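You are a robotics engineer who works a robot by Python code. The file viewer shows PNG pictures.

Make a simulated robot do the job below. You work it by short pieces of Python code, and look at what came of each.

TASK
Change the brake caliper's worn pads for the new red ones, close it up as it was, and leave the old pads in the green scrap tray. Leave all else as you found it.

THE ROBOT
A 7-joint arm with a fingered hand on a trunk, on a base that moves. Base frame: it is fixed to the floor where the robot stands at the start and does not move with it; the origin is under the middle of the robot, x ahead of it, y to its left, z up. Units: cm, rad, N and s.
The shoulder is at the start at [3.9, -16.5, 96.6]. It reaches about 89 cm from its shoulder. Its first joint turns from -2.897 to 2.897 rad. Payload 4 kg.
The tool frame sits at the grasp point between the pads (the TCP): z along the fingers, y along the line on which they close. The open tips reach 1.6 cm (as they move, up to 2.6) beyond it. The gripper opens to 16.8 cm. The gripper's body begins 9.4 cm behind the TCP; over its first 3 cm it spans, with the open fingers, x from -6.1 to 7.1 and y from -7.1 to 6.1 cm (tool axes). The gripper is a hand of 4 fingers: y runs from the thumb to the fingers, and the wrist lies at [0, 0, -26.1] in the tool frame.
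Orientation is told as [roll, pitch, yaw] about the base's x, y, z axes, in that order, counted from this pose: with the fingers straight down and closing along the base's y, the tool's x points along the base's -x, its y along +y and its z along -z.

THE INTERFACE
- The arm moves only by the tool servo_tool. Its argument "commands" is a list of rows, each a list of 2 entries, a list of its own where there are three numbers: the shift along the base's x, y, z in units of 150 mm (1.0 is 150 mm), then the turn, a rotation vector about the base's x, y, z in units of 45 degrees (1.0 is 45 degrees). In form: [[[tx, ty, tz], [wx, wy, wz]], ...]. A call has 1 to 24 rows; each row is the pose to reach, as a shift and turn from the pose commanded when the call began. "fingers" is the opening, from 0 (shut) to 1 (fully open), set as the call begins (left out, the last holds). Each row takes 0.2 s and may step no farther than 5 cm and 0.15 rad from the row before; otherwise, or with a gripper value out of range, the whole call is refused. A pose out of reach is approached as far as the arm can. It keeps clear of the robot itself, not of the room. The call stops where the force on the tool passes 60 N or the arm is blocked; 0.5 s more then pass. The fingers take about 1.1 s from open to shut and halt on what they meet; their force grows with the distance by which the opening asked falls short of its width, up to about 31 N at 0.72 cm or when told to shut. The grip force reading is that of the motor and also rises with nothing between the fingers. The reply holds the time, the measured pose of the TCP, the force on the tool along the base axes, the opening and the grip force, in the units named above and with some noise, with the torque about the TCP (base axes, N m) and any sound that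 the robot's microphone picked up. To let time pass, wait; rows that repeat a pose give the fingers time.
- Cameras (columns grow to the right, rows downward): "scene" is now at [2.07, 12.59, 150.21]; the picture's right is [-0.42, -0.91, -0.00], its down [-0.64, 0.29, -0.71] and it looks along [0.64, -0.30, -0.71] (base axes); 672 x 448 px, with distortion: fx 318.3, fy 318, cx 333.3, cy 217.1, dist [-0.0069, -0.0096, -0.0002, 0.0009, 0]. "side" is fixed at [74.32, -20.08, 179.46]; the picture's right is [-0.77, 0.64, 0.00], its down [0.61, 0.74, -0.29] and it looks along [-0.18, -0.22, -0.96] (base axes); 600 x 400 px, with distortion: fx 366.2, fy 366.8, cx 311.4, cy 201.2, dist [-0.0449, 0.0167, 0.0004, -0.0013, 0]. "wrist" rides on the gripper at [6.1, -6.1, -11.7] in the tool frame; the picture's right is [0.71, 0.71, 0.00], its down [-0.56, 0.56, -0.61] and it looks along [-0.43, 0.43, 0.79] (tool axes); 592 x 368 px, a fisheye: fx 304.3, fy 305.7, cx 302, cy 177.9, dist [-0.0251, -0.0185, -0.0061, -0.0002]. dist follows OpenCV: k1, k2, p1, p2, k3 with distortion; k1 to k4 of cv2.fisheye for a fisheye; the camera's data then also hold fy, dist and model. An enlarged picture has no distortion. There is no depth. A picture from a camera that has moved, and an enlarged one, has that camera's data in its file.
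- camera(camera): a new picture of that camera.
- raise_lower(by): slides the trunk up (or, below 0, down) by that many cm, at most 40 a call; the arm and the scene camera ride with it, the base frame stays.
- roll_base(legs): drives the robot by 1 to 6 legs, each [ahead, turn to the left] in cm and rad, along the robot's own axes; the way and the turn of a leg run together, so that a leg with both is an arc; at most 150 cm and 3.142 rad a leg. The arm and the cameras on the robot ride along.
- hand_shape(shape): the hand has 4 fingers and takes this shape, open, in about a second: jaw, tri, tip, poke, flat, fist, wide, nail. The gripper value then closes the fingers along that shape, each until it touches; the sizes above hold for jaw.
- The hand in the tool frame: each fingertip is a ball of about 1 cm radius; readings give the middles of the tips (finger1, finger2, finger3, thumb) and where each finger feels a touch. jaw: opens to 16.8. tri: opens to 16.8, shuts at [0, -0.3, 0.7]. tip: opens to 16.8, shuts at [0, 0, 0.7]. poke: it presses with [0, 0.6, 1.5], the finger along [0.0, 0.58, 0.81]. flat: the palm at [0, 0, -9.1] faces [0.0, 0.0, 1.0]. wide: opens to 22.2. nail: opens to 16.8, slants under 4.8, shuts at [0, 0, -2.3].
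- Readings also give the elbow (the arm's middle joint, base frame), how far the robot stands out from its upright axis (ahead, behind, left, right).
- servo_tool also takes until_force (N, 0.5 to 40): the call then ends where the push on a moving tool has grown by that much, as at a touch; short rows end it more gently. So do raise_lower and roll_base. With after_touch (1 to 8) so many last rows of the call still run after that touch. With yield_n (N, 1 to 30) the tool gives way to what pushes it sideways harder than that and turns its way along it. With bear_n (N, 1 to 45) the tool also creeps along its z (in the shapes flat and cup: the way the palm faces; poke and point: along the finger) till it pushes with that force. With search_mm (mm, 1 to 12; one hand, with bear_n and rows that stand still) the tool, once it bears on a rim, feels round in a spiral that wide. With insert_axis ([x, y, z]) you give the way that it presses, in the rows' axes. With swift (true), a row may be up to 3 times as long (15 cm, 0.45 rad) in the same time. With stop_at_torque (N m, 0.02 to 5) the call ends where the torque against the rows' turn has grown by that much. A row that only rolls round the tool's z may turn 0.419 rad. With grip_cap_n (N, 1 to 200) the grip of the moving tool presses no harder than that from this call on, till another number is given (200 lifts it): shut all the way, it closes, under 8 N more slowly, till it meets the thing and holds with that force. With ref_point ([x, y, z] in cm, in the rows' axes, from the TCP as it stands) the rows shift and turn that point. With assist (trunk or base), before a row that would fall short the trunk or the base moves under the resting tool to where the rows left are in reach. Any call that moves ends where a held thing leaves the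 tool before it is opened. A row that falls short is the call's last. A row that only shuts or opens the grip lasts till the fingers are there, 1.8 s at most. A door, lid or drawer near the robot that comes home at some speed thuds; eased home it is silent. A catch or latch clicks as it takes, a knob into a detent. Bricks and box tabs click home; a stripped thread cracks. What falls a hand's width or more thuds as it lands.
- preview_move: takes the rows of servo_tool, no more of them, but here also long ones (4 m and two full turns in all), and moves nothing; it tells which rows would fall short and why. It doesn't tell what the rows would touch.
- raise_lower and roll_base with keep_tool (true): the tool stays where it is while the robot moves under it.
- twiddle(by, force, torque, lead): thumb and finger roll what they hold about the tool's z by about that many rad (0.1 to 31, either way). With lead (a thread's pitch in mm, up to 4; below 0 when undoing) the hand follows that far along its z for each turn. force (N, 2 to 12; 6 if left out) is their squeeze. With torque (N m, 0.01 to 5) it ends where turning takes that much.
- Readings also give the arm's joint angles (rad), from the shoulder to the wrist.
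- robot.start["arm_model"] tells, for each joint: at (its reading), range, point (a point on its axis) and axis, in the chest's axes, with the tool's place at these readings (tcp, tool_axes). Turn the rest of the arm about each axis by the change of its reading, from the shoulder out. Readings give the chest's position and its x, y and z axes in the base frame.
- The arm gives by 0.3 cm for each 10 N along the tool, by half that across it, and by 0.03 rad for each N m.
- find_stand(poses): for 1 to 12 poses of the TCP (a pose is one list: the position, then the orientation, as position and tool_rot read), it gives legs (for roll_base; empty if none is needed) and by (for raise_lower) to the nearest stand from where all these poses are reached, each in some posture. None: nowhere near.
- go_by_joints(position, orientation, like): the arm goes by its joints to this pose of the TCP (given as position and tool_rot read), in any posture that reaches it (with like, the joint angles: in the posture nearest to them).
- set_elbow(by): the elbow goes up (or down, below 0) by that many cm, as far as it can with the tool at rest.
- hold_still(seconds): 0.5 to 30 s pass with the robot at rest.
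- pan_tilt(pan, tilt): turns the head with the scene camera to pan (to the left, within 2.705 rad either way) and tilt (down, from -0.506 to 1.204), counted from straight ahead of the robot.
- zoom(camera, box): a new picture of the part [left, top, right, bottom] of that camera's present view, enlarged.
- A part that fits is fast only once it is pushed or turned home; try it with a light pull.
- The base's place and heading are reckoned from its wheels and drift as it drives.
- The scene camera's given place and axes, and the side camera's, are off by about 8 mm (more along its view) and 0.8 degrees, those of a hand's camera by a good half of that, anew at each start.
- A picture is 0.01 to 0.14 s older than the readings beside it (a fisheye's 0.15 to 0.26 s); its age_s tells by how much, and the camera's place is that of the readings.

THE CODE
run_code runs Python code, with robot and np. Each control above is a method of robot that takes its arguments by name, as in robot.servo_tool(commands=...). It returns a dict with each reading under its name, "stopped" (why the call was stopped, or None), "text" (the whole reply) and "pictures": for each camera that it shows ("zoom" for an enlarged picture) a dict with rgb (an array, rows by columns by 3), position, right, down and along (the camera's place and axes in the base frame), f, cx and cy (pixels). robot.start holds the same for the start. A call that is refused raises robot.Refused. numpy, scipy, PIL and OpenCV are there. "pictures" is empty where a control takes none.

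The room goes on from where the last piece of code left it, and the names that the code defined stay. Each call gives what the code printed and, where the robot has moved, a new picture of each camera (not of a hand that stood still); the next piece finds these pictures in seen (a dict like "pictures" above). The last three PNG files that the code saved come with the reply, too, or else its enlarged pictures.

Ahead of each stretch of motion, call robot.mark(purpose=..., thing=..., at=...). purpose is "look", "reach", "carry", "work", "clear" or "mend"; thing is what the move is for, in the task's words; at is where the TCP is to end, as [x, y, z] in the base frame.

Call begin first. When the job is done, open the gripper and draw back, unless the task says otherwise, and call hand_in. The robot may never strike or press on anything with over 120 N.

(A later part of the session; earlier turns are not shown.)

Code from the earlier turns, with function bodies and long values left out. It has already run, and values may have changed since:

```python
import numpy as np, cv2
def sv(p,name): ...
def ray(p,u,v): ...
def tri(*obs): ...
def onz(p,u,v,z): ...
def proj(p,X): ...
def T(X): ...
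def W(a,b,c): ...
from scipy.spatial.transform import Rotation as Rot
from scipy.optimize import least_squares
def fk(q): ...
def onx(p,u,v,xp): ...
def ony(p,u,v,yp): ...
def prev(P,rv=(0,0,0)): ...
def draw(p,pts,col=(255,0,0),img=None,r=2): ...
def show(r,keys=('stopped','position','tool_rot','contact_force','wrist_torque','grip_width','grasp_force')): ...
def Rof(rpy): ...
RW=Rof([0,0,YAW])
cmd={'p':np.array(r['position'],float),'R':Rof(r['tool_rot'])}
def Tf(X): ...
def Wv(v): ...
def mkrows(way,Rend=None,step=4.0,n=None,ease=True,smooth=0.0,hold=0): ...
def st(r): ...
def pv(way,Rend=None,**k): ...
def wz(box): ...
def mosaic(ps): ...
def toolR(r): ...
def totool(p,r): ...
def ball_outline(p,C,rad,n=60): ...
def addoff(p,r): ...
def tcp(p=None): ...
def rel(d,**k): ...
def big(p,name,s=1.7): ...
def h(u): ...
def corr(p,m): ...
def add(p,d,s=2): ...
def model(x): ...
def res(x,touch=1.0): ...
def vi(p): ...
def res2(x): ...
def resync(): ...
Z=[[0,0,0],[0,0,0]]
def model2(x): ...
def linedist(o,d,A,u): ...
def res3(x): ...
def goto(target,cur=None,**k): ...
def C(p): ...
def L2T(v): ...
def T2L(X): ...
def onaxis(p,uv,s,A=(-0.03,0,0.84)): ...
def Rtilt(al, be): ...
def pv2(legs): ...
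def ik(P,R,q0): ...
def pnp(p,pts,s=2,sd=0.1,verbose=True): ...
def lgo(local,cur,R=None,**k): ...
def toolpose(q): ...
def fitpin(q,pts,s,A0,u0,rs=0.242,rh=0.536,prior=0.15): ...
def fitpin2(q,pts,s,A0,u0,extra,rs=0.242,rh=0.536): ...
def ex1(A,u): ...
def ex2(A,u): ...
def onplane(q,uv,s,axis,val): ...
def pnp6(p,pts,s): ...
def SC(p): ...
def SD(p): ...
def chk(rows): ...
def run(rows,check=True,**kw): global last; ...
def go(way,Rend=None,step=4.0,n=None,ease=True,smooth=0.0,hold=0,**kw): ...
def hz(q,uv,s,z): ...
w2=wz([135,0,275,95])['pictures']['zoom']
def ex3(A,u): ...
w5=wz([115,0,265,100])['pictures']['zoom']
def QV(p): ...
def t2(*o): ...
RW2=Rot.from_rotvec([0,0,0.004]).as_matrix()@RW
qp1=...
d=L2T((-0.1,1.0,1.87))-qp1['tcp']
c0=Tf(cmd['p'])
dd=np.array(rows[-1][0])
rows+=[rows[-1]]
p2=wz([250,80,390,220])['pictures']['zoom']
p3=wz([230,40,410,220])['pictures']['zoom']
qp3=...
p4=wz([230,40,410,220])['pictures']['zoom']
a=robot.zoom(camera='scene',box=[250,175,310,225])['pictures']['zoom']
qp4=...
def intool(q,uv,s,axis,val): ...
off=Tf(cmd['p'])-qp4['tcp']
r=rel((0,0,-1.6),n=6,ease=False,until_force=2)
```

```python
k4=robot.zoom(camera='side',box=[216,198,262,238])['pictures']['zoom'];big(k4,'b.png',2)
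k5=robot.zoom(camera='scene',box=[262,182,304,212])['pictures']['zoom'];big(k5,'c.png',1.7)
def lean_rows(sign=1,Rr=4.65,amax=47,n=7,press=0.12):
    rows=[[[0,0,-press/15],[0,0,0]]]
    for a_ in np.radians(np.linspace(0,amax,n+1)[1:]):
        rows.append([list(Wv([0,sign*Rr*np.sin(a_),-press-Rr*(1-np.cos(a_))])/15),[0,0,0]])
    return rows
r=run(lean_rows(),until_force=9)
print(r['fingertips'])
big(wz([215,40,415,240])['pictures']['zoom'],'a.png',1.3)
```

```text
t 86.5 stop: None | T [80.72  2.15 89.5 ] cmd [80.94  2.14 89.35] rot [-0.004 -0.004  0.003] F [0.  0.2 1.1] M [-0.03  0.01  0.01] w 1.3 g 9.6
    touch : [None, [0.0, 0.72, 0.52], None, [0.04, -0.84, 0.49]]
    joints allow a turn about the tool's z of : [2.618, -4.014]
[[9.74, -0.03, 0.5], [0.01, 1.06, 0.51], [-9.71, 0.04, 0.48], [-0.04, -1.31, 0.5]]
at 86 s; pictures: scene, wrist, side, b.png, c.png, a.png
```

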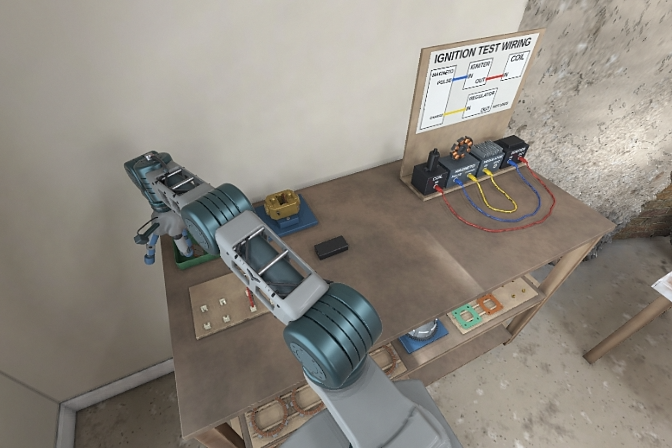

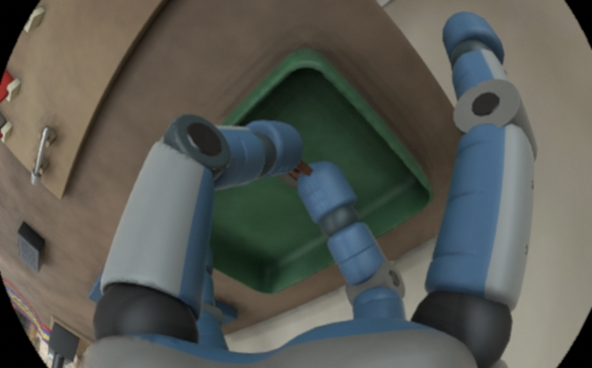

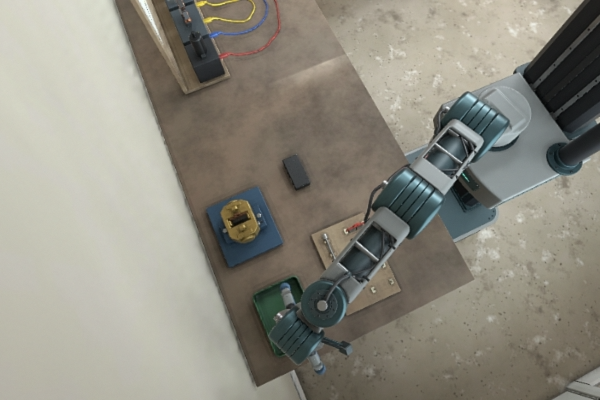

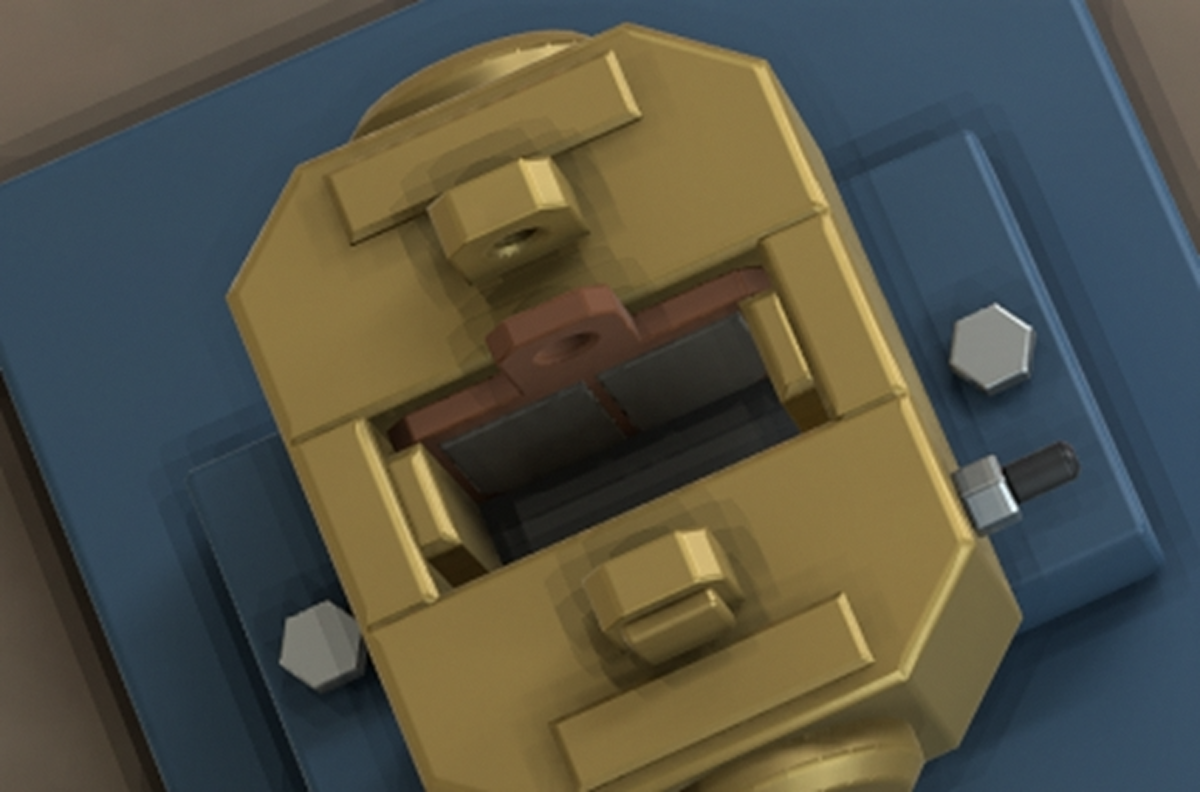

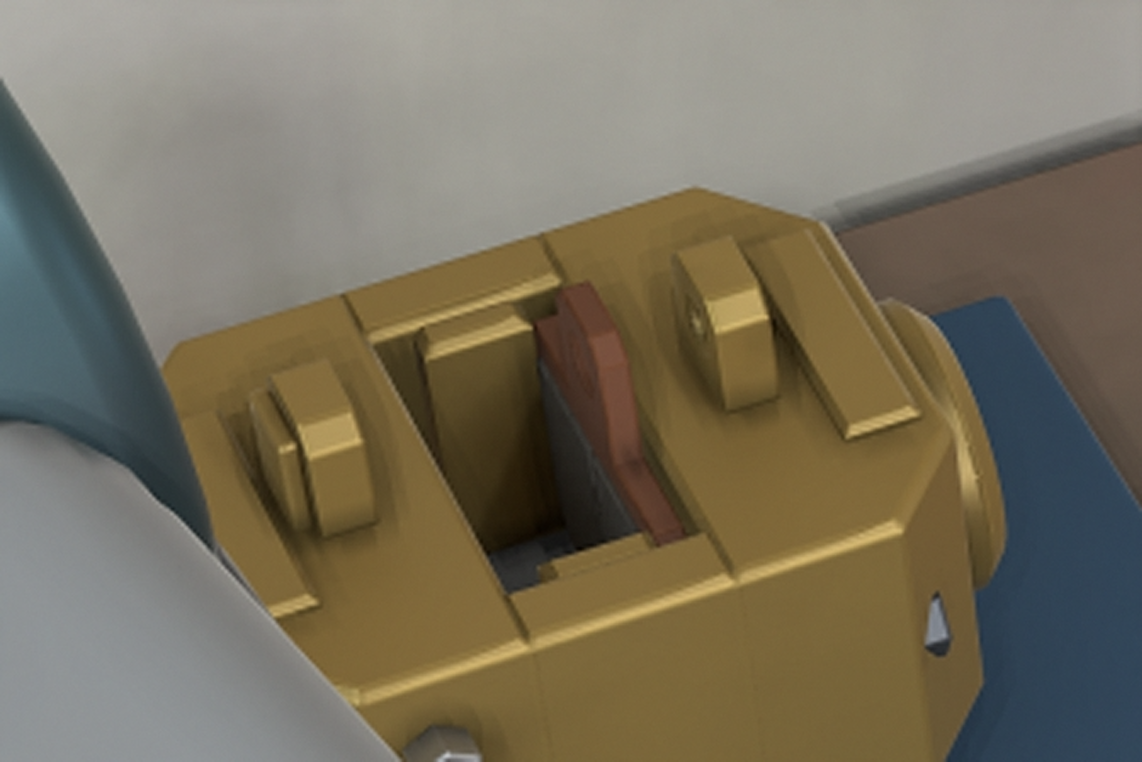

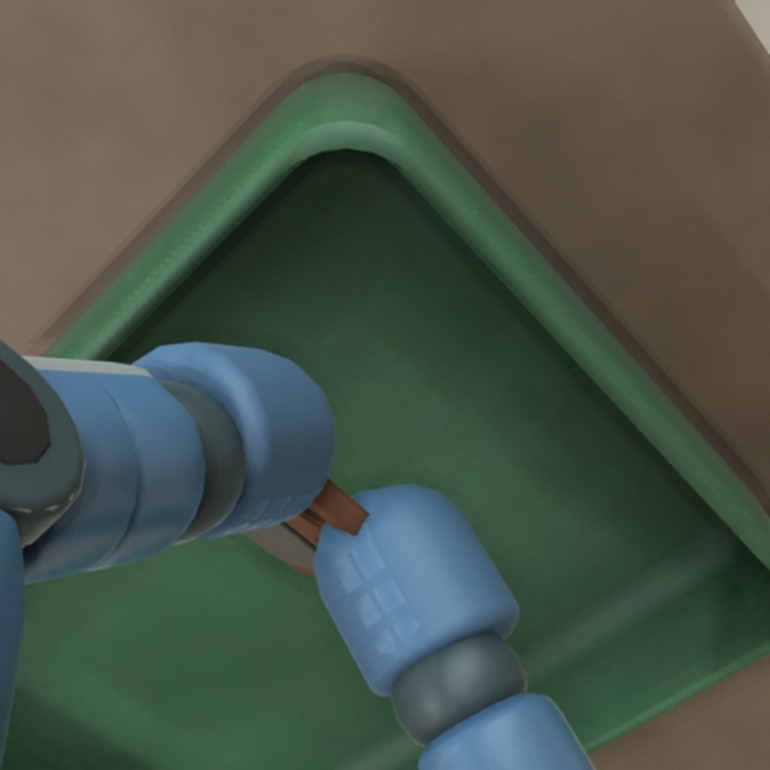

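```python
robot.mark(purpose='clear',thing='worn pad (left)',at=list(W(80.5,2,92.5).round(1)))
r=run([Z,Z,[[0,0,0.8/15],[0,0,0]],[list(W(-0.4,0,2.6)/15),[0,0,0]]],fingers=0.17)
robot.mark(purpose='reach',thing='new red pad (for the left slot)',at=list(W(58.5,-9.8,91.5).round(1)))
cmd['R']=Rot.from_rotvec(Wv([-0.004,0.003,0.003])).as_matrix()@RW
RB=Rot.from_rotvec([0,0,-0.014]).as_matrix()@RW
r=go([(76,0,95.5),(60,-9,96.5),(58.5,-9.8,95.2),(58.5,-9.8,93.7)],RB,step=3.8,smooth=2,hold=2)
print(r['fingertips'],tcp())
r1=wz([215,60,395,240])['pictures']['zoom'];big(r1,'a.png',2.3)
b=robot.zoom(camera='side',box=[235,265,345,365])['pictures']['zoom'];big(b,'b.png',1.3)
```

```text
t 88.5 stop: None | T [80.36  2.28 91.94] cmd [80.54  2.14 91.95] rot [-0.001 -0.001  0.002] F [-0.4 -0.6 -0.2] M [-0.04 -0.01  0.01] w 2.93 g 0.1
    joints allow a turn about the tool's z of : [3.316, -4.014]
t 91.2 stop: None | T [58.2  -9.74 93.6 ] cmd [58.5 -9.8 93.7] rot [ 0.005  0.004 -0.016] F [0.9 0.4 0.5] M [ 0.02 -0.01 -0.01] w 2.93 g 0.0
    mean force : [-0.1, 0.31, -0.61]
    joints allow a turn about the tool's z of : [2.618, -3.665]
[[12.4, 0.01, -1.23], [-0.01, 2.33, 0.67], [-12.4, -0.01, -1.36], [-0.02, -2.35, 0.6]] (array([58.251, -9.585, 93.684]), array([ 0.0033, -0.0056, -0.0145]))
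at 91 s; pictures: scene, wrist, side, a.png, b.png
```

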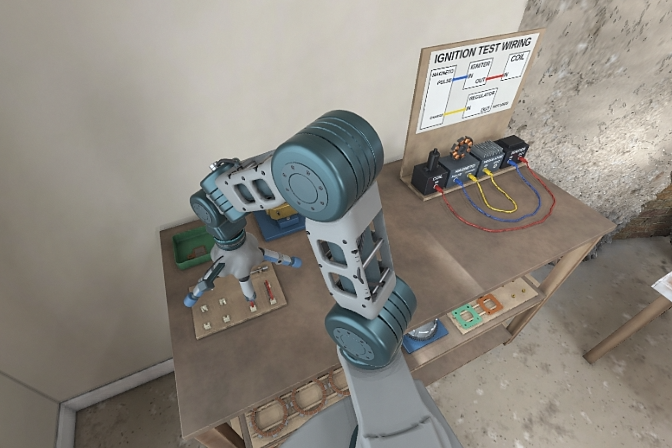

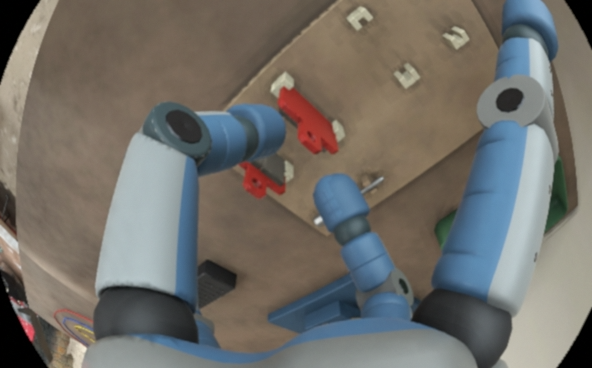

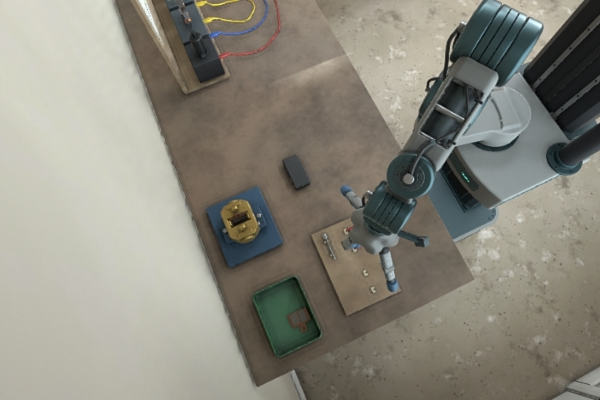

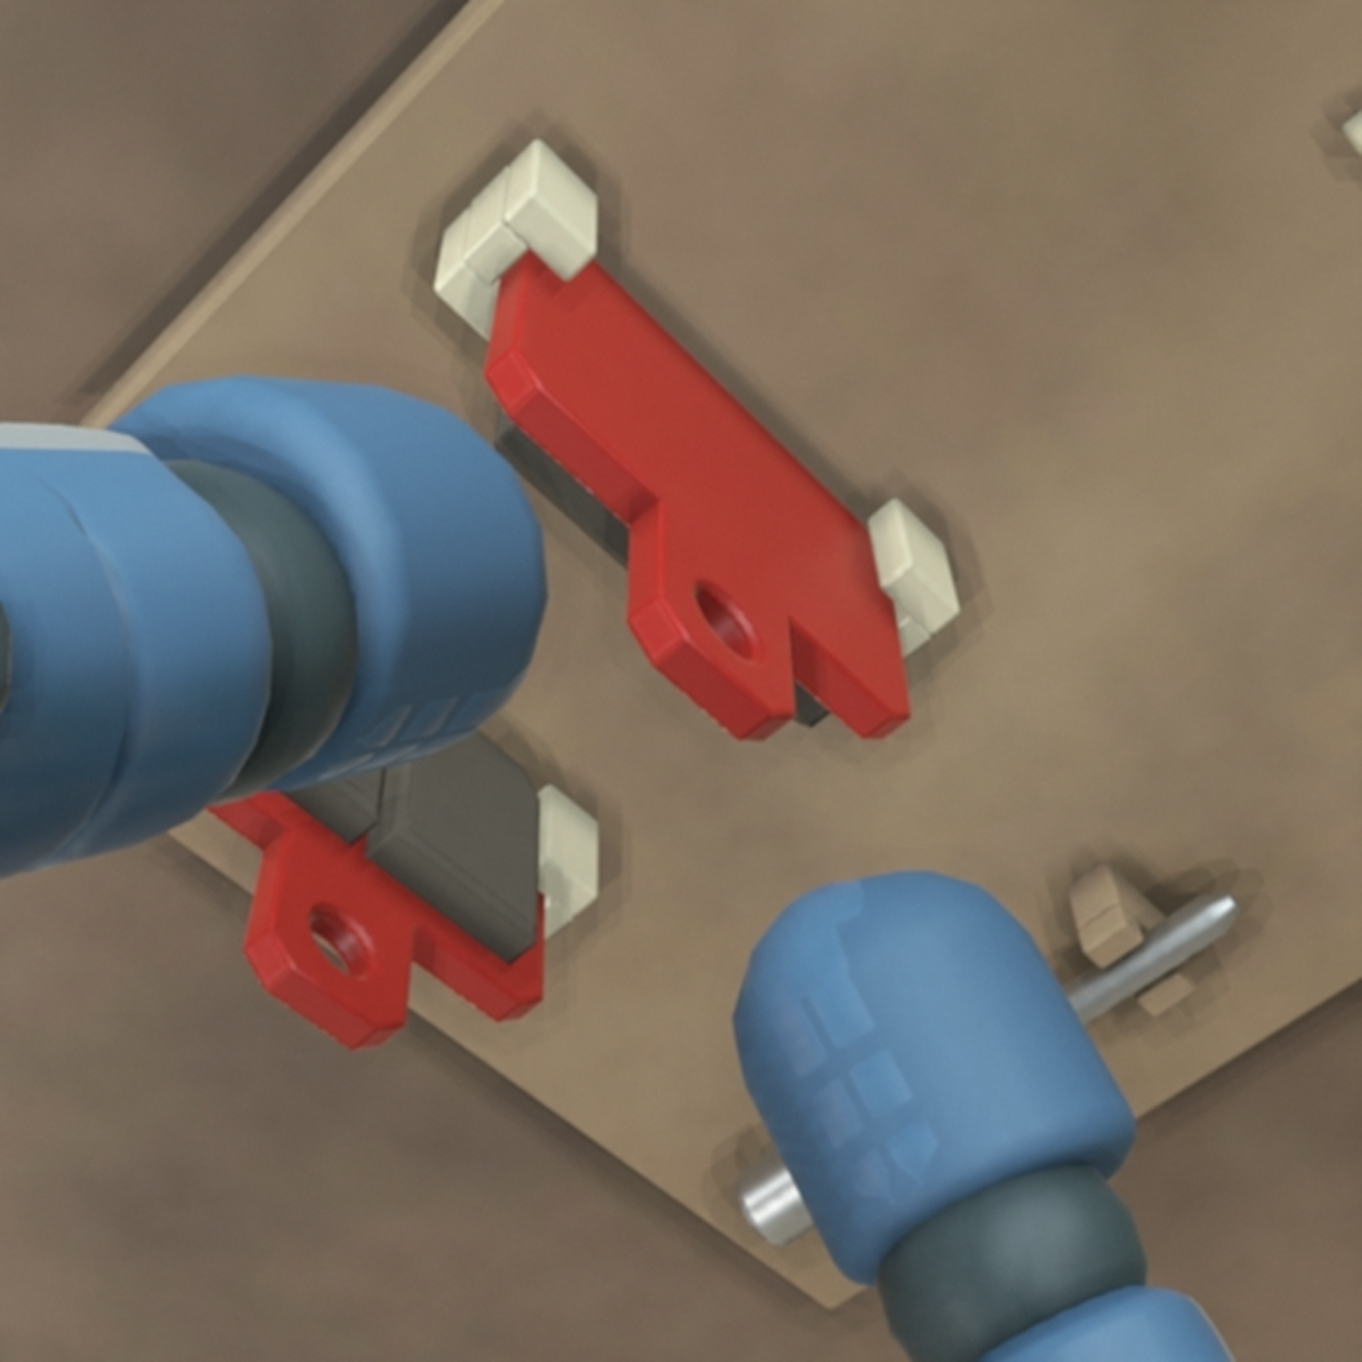

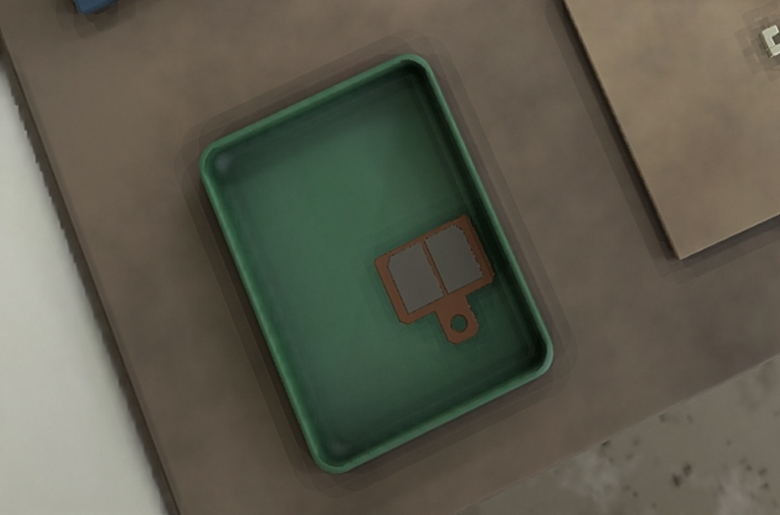

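```python
def padpts(g):
    e1,e2,c,hs,s1,s2,c2,t,H=g;D={}
    for sn,sg in (('n',-1),('f',1)):
        for fn,fs in (('+',1),('-',-1)):
            y=fs*t/2
            D['top'+sn+fn]=(sg*e1,y,0);D['ch'+sn+fn]=(sg*e2,y,-c);D['root'+sn+fn]=(sg*e2,y,-hs)
            D['sh'+sn+fn]=(sg*s1,y,-hs);D['lo'+sn+fn]=(sg*s2,y,-hs-c2);D['bot'+sn+fn]=(sg*s2,y,-H)
    D['hole+']=(0,t/2,-0.82);D['hole-']=(0,-t/2,-0.82)
    return {k:np.array(v,float) for k,v in D.items()}
PO={'w2':(w2,2,'R',{'chn+':(388,476),'topn+':(416,527),'topf+':(597,695),'chf+':(660,731),'rootn+':(478,468),'rootf+':(716,694),'shn+':(231,237),'lon+':(200,196),'shf+':(906,870),'lof+':(945,895),'chn-':(341,535),'topn-':(376,586),'topf-':(556,749),'chf-':(622,782),'shn-':(196,296),'lon-':(164,250),'shf-':(868,915),'lof-':(911,936)}),
'w5':(w5,2,'R',{'chn+':(346,554),'topn+':(378,604),'topf+':(582,766),'chf+':(650,798),'rootn+':(467,540),'rootf+':(720,754),'shn+':(201,313),'lon+':(173,275),'shf+':(923,918),'lof+':(964,937),'chn-':(305,615),'topn-':(342,669),'topf-':(541,823),'chf-':(612,853),'shn-':(170,380),'lon-':(139,329),'shf-':(888,962),'lof-':(933,981)}),
'r1R':(r1,2.3,'R',{'chn+':(270,930),'topn+':(291,966),'topf+':(378,1030),'chf+':(405,1021),'rootn+':(289,829),'rootf+':(414,927),'shf+':(524,1002),'lof+':(543,996),'chn-':(245,950),'topn-':(267,988),'topf-':(350,1048)}),
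'r1L':(r1,2.3,'L',{'chn+':(660,597),'topn+':(684,636),'topf+':(768,712),'chf+':(796,713),'rootn+':(659,499),'rootf+':(791,619),'shn+':(541,386),'lon+':(518,348),'shf+':(891,712),'lof+':(909,715),'chn-':(630,624),'topn-':(655,666),'topf-':(739,738),'shn-':(512,417),'lon-':(486,375),'shf-':(862,738),'rootn-':(629,524)})}
def padworld(g,pose):
    Rr=Rot.from_rotvec(pose[3:6]).as_matrix();return {k:Wv(pose[:3]+Rr@v) for k,v in padpts(g).items()}
def segdist(q,A,B,uv):
    a,b=proj(q,[A,B]);n=np.array([b[1]-a[1],a[0]-b[0]]);return (np.array(uv)-a)@n/np.linalg.norm(n)
def resP(x):
    g=x[:9];ps=dict(R=x[9:15],L=x[15:21]);dv=x[21:].reshape(3,3);out=[]
    for nm,(p,s,which,pts) in PO.items():
        q=C(p);q['position']=q['position']+Wv(dv[dict(w2=0,w5=1,r1R=2,r1L=2)[nm]]);Wd=padworld(g,ps[which])
        out+=list((proj(q,[Wd[k] for k in pts])-((np.array(list(pts.values()))+.5)/s-.5)).ravel()/1.3)
        if nm=='r1L': out+=[segdist(q,Wd['botn+'],Wd['botf+'],(np.array(uv)+.5)/s-.5) for uv in [(599,263),(864,521)]]
    out+=list(dv.ravel()/0.07)+[(x[11]-x[17])/0.02,x[13]/0.005,x[19]/0.005,x[12]/0.05,x[18]/0.05]
    return np.array(out)
sp=least_squares(resP,np.r_[.52,.8,.28,1.75,2.2,2.45,.25,.4,4.9,58.4,-14.4,91.3,0,0,0,58.4,-9.8,91.3,0,0,0,np.zeros(9)],loss='soft_l1')
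G=sp.x[:9];print('dims',G.round(3),'\nR',sp.x[9:15].round(3),'\nL',sp.x[15:21].round(3),'\n',sp.x[21:].reshape(3,3).round(2),np.sqrt(np.mean(sp.fun**2)))
print('true tcp',tcp(r1)[0]+sp.x[27:30])
```

```text
dims [0.494 0.776 0.283 1.775 2.17  2.457 0.286 0.355 5.148] 
R [ 58.482 -14.131  91.095  -0.03   -0.011  -0.023] 
L [58.579 -9.419 91.096  0.03  -0.002 -0.022] 
 [[ 0.15  0.03 -0.02]
 [-0.01  0.01  0.05]
 [-0.07 -0.05 -0.02]] 0.6477159291750552
true tcp [58.17677588 -9.63067118 93.6664768 ]
at 91 s; pictures: none, as the robot has not moved
```

```python
cur=tcp(r1)[0]+sp.x[27:30]
def fixR(rv_meas): cmd['R']=Rot.from_rotvec(Wv(rv_meas)).as_matrix()@RW
fixR([0.003,-0.005,-0.015])
RG=Rot.from_rotvec(Wv([0.03,0,-0.02])).as_matrix()@RW
d=np.array([58.57,-9.425,91.27])-cur; c0=Tf(cmd['p']); print(d)
rows=mkrows([c0+d+[0,0,1.3],c0+d+[0,0,0.4]],RG,n=4,smooth=0.4)
dd=np.array(rows[-1][0]); rows+=[[list(dd+[0,0,-0.4*i/3/15]),rows[-1][1]] for i in (1,2,3)]; rows+=[rows[-1]]*2
r=run(rows,until_force=2.5,fingers=0.145)
r2=wz([235,70,385,220])['pictures']['zoom'];big(r2,'b.png',2); print(tcp(r2))
```

```text
[ 0.39322412  0.20567118 -2.3964768 ]
t 93.2 stop: None | T [58.78 -9.56 91.38] cmd [58.89 -9.59 91.3 ] rot [-0.005  0.026 -0.015] F [-0.4 -0.   0.3] M [ 0.02  0.01 -0.03] w 2.41 g 0.1
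    mean force : [-0.32, -0.62, 0.13]
    joints allow a turn about the tool's z of : [2.618, -3.665]
(array([58.697, -9.513, 91.359]), array([ 0.0256,  0.0046, -0.0154]))
at 93 s; pictures: scene, wrist, side, b.png
```

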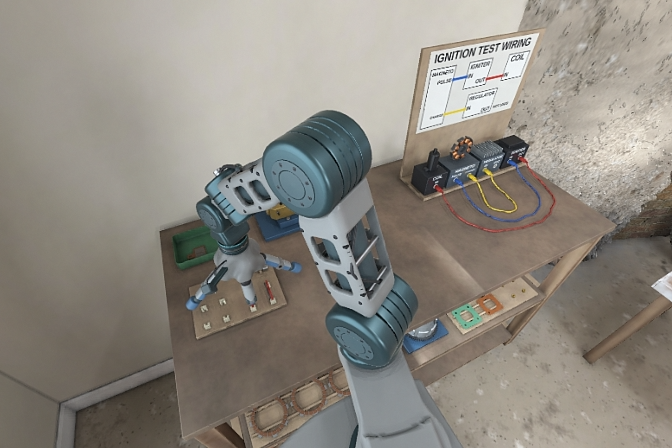

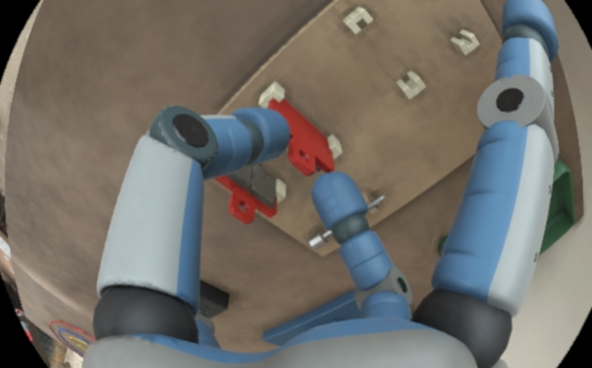

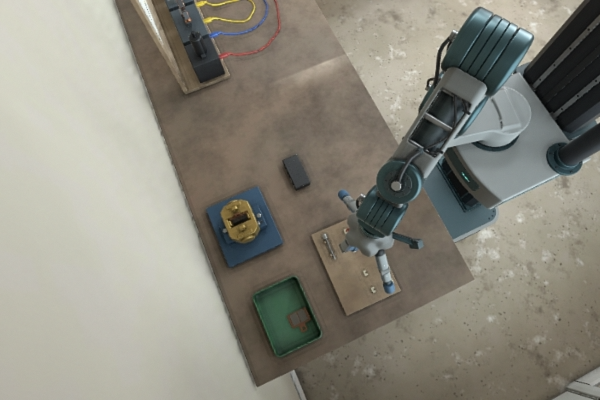

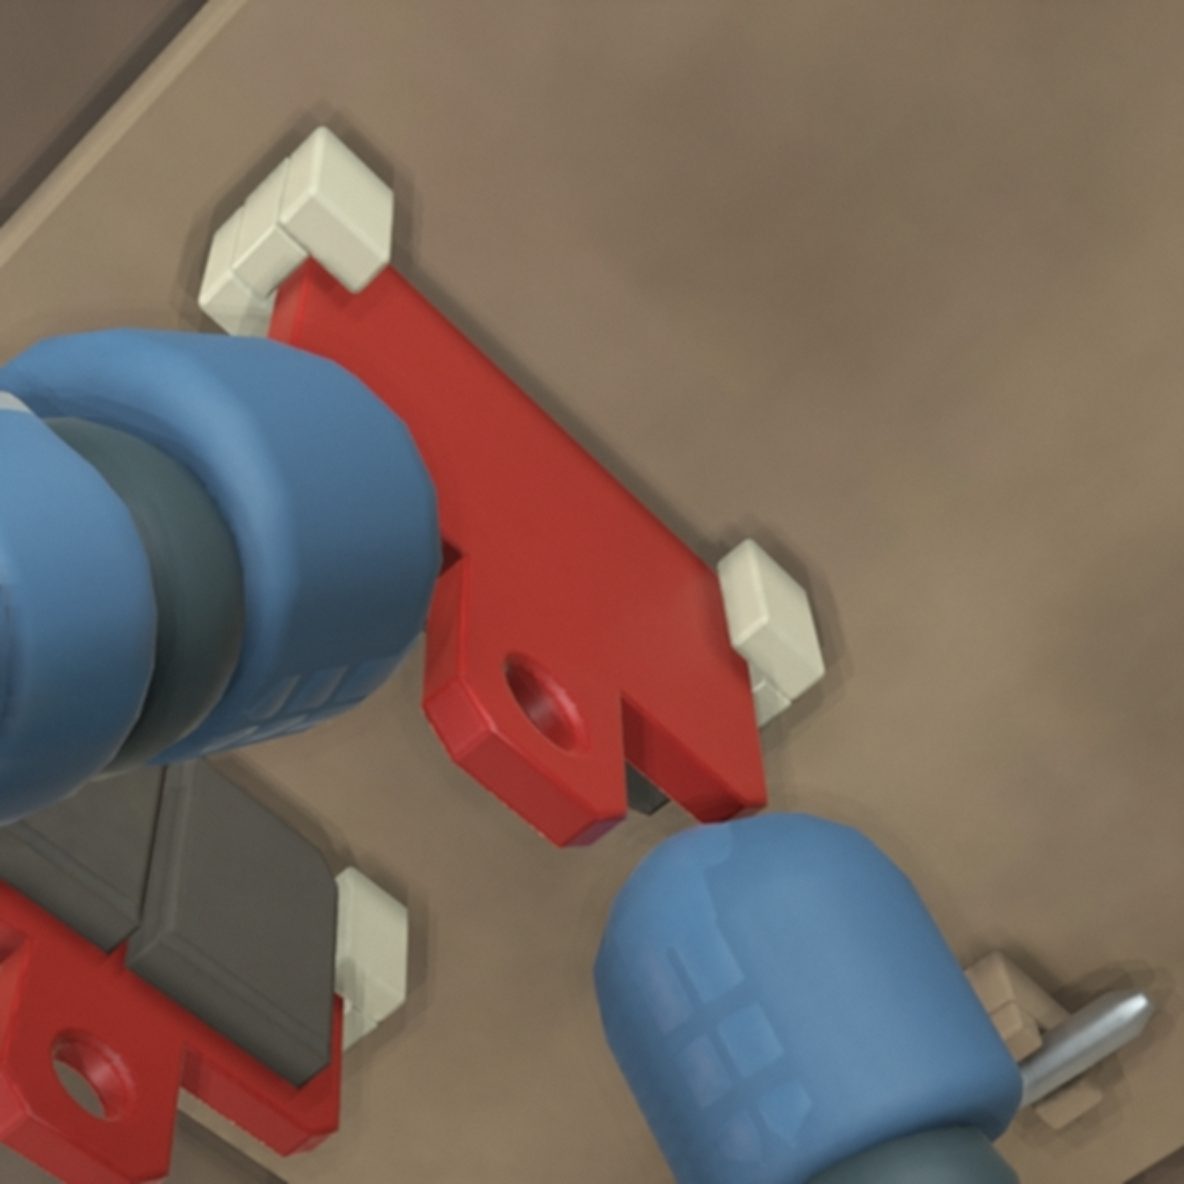

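```python
def fitpad(p,s,pts,lines=(),prior=None,ps=(0.3,0.3,0.1,0.03,0.03,0.03),verbose=True):
    """pad pose in 'hand' axes (x' like = tool y, y' like = tool x, up = -tool z), origin TCP"""
    q=C(p) if 'tcp' not in p else p
    P,R=toolpose(q);B=R@np.array([[0,1,0],[1,0,0],[0,0,-1.]])
    D=padpts(G);prior=np.array([0,0,-0.15,0,0,0]) if prior is None else np.array(prior)
    def wp(x):
        Rr=Rot.from_rotvec(x[3:]).as_matrix();return {k:P+B@(x[:3]+Rr@v) for k,v in D.items()}
    def f(x):
        Wd=wp(x);o=list((proj(q,[Wd[k] for k in pts])-((np.array(list(pts.values()))+.5)/s-.5)).ravel()/1.3)
        o+=[segdist(q,Wd[a],Wd[b],(np.array(uv)+.5)/s-.5)/1.0 for a,b,uv in lines]
        return np.r_[o,(x-prior)/np.array(ps)]
    so=least_squares(f,prior+1e-4,loss='soft_l1')
    if verbose: print('pad in hand',so.x.round(3),'res',so.fun.round(1))
    return so.x,wp(so.x)
xn,_=fitpad(r2,2,{'chn+':(461,671),'topn+':(495,728),'topf+':(597,820),'chf+':(627,815),'rootn+':(465,556),'rootf+':(621,692),'shf+':(744,802),'lof+':(767,803),'chn-':(423,708),'topn-':(457,763),'topf-':(560,847),'shf-':(704,824)},
  [('botn+','botf+',(393,268)),('botn+','botf+',(715,573))],ps=(0.3,0.3,0.15,0.02,0.01,0.02))
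xo,_=fitpad(p2,1.7,{'chn+':(305,549),'topn+':(333,599),'topf+':(424,678),'chf+':(451,673),'rootn+':(303,443),'rootf+':(447,568),'chn-':(263,579),'topn-':(292,632),'topf-':(384,706)},prior=[0,0,-0.22,0,0,0],ps=(0.3,0.3,0.07,0.03,0.01,0.02))
```

```text
pad in hand [-0.168  0.117 -0.209 -0.003 -0.003 -0.011] res [ 0.6  2.  -0.5  0.   1.1 -0.9  0.1  0.4  0.2 -0.  -1.2 -0.5 -0.   0.  -0.7 -0.7  0.1  0.2 -1.2 -1.1  0.1  0.2  1.5  1.7 -0.1 -0.1 -0.6  0.4 -0.4 -0.1 -0.3 -0.6]
pad in hand [-0.14  -0.02  -0.265 -0.012 -0.01  -0.01 ] res [-2.1  0.7 -2.  -0.7  0.9  0.6  0.   2.4  0.3 -0.5 -1.7 -1.4  0.8  0.5  0.2 -2.4  2.7  0.4 -0.5 -0.1 -0.6 -0.4 -1.  -0.5]
at 93 s; pictures: none, as the robot has not moved
```

```python
r=rel((-0.08,0.13,-0.02),n=1,hold=5,fingers=0.05,grip_cap_n=11)
print(r['fingertips'])
r3=wz([235,70,385,220])['pictures']['zoom'];big(r3,'a.png',2)
```

```text
t 94.9 stop: None | T [58.74 -9.3  91.42] cmd [58.81 -9.46 91.28] rot [-0.005  0.026 -0.015] F [ 0.1 -0.9 -0.4] M [-0.03  0.01  0.04] w 1.42 g 10.9
    mean force : [-0.1, -0.22, 0.32]
    touch : [None, [-0.02, 0.96, 0.62], None, [-0.05, -0.72, 0.6]]
    joints allow a turn about the tool's z of : [2.618, -3.665]
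[[10.64, -0.04, 0.03], [-0.03, 1.6, 0.54], [-10.64, -0.04, 0.1], [0.01, -1.39, 0.63]]
at 95 s; pictures: scene, wrist, side, a.png
```

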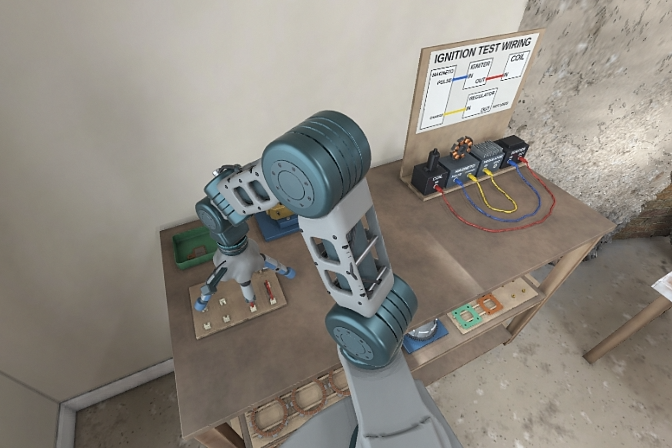

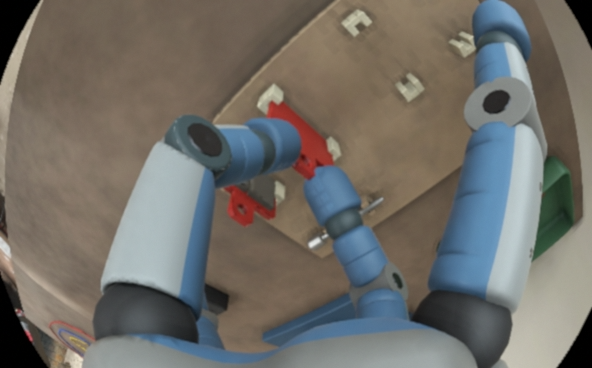

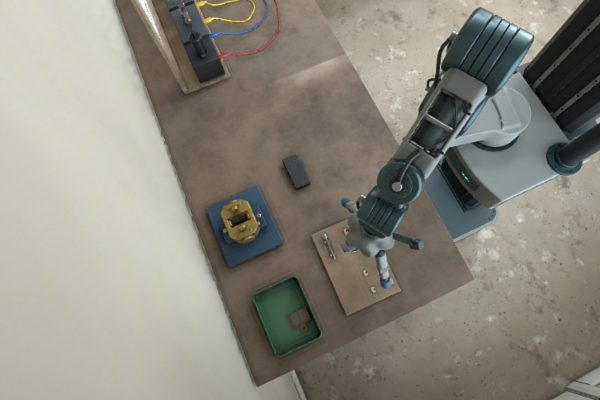

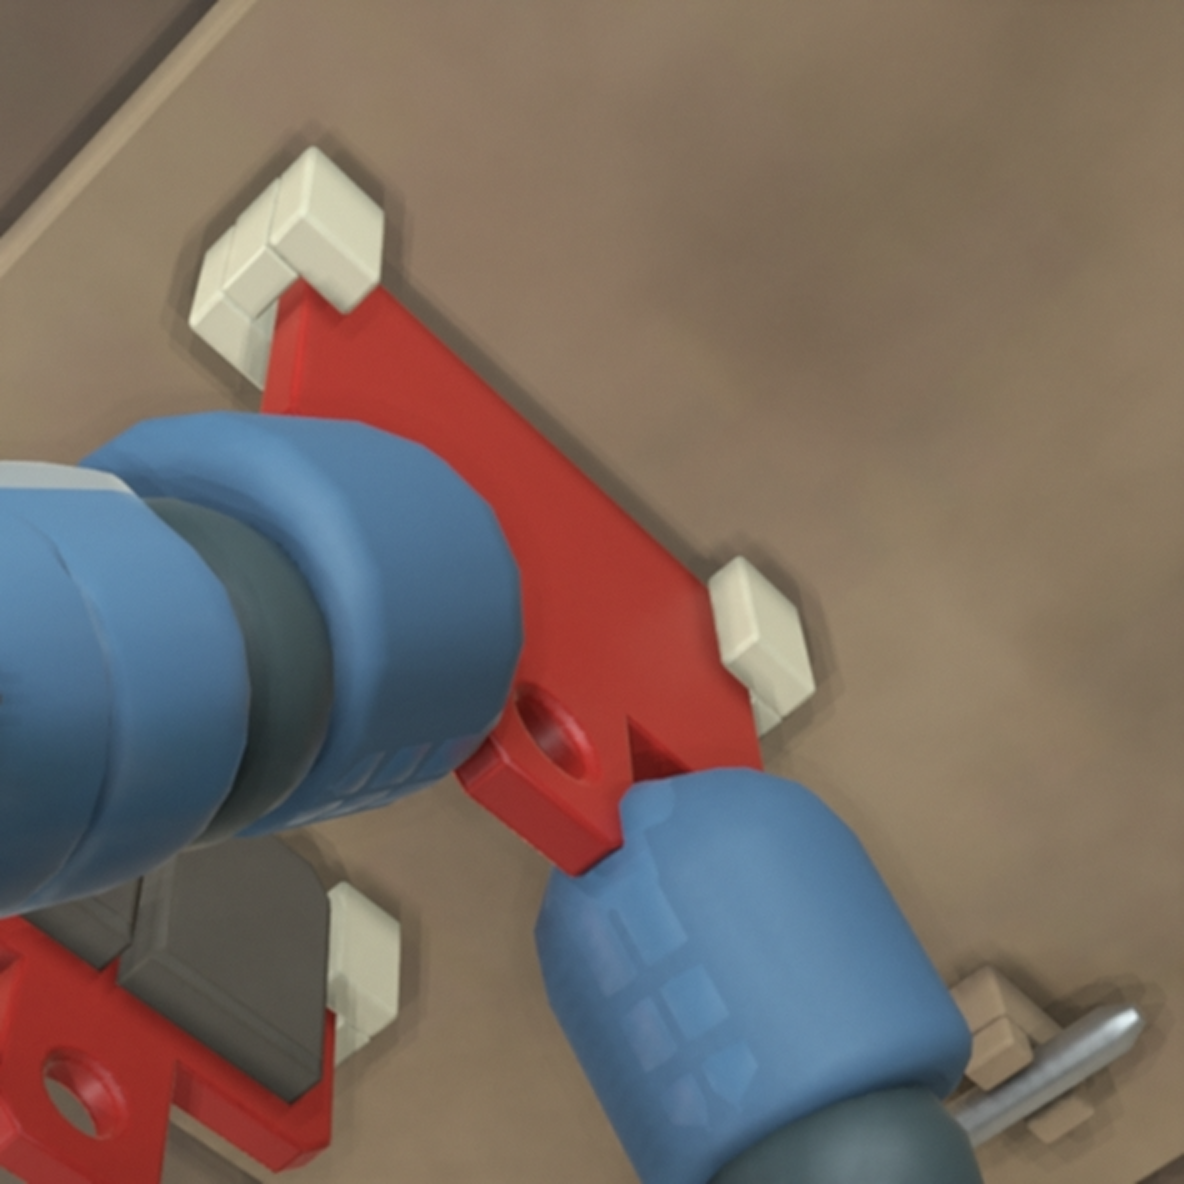

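```python
robot.mark(purpose='carry',thing='new red pad, into the left slot',at=list(Wv(L2T((-0.1,0.95,1.9))).round(1)))
r=rel((0,0,1.8),n=4,ease=False,until_force=5)
assert r['stopped'] is None
off=np.array([0.12,-0.08,-0.1])
fixR([0.026,0.0045,-0.015])
r=go([np.array(p)+off for p in [(59.5,-9.6,95.5),(65,-12,98.5),(76,-24,101),(82,-26,100.9),L2T((-0.1,0.95,6.2))]],RW2,step=3.4,smooth=2,hold=3)
print(r['fingertips'],tcp())
s1=wz([230,40,410,220])['pictures']['zoom'];big(s1,'a.png',2.3)
a1=robot.zoom(camera='scene',box=[255,180,305,220])['pictures']['zoom'];big(a1,'b.png',1.7)
```

```text
t 96.1 stop: None | T [58.78 -9.36 93.13] cmd [58.81 -9.46 93.08] rot [-0.003  0.026 -0.015] F [ 0.2 -0.6 -0.6] M [-0.01 -0.    0.01] w 1.42 g 11.2
    touch : [None, [0.04, 0.87, 0.64], None, [0.01, -0.68, 0.55]]
    joints allow a turn about the tool's z of : [2.618, -3.665]
t 99.4 stop: None | T [ 84.13 -26.11  99.39] cmd [ 84.3  -26.06  99.33] rot [0.003 0.002 0.003] F [-0.3 -0.7 -0.7] M [-0.01 -0.   -0.02] w 1.42 g 11.4
    mean force : [0.23, -0.21, -0.24]
    touch : [None, [-0.01, 0.93, 0.63], None, [-0.02, -0.68, 0.6]]
    joints allow a turn about the tool's z of : [3.316, -3.316]
[[9.68, 0.05, 0.55], [-0.03, 1.6, 0.54], [-9.7, 0.0, 0.56], [0.01, -1.39, 0.63]] (array([ 84.073, -26.033,  99.375]), array([ 0.0036, -0.0029,  0.0024]))
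at 99 s; pictures: scene, wrist, side, a.png, b.png
```

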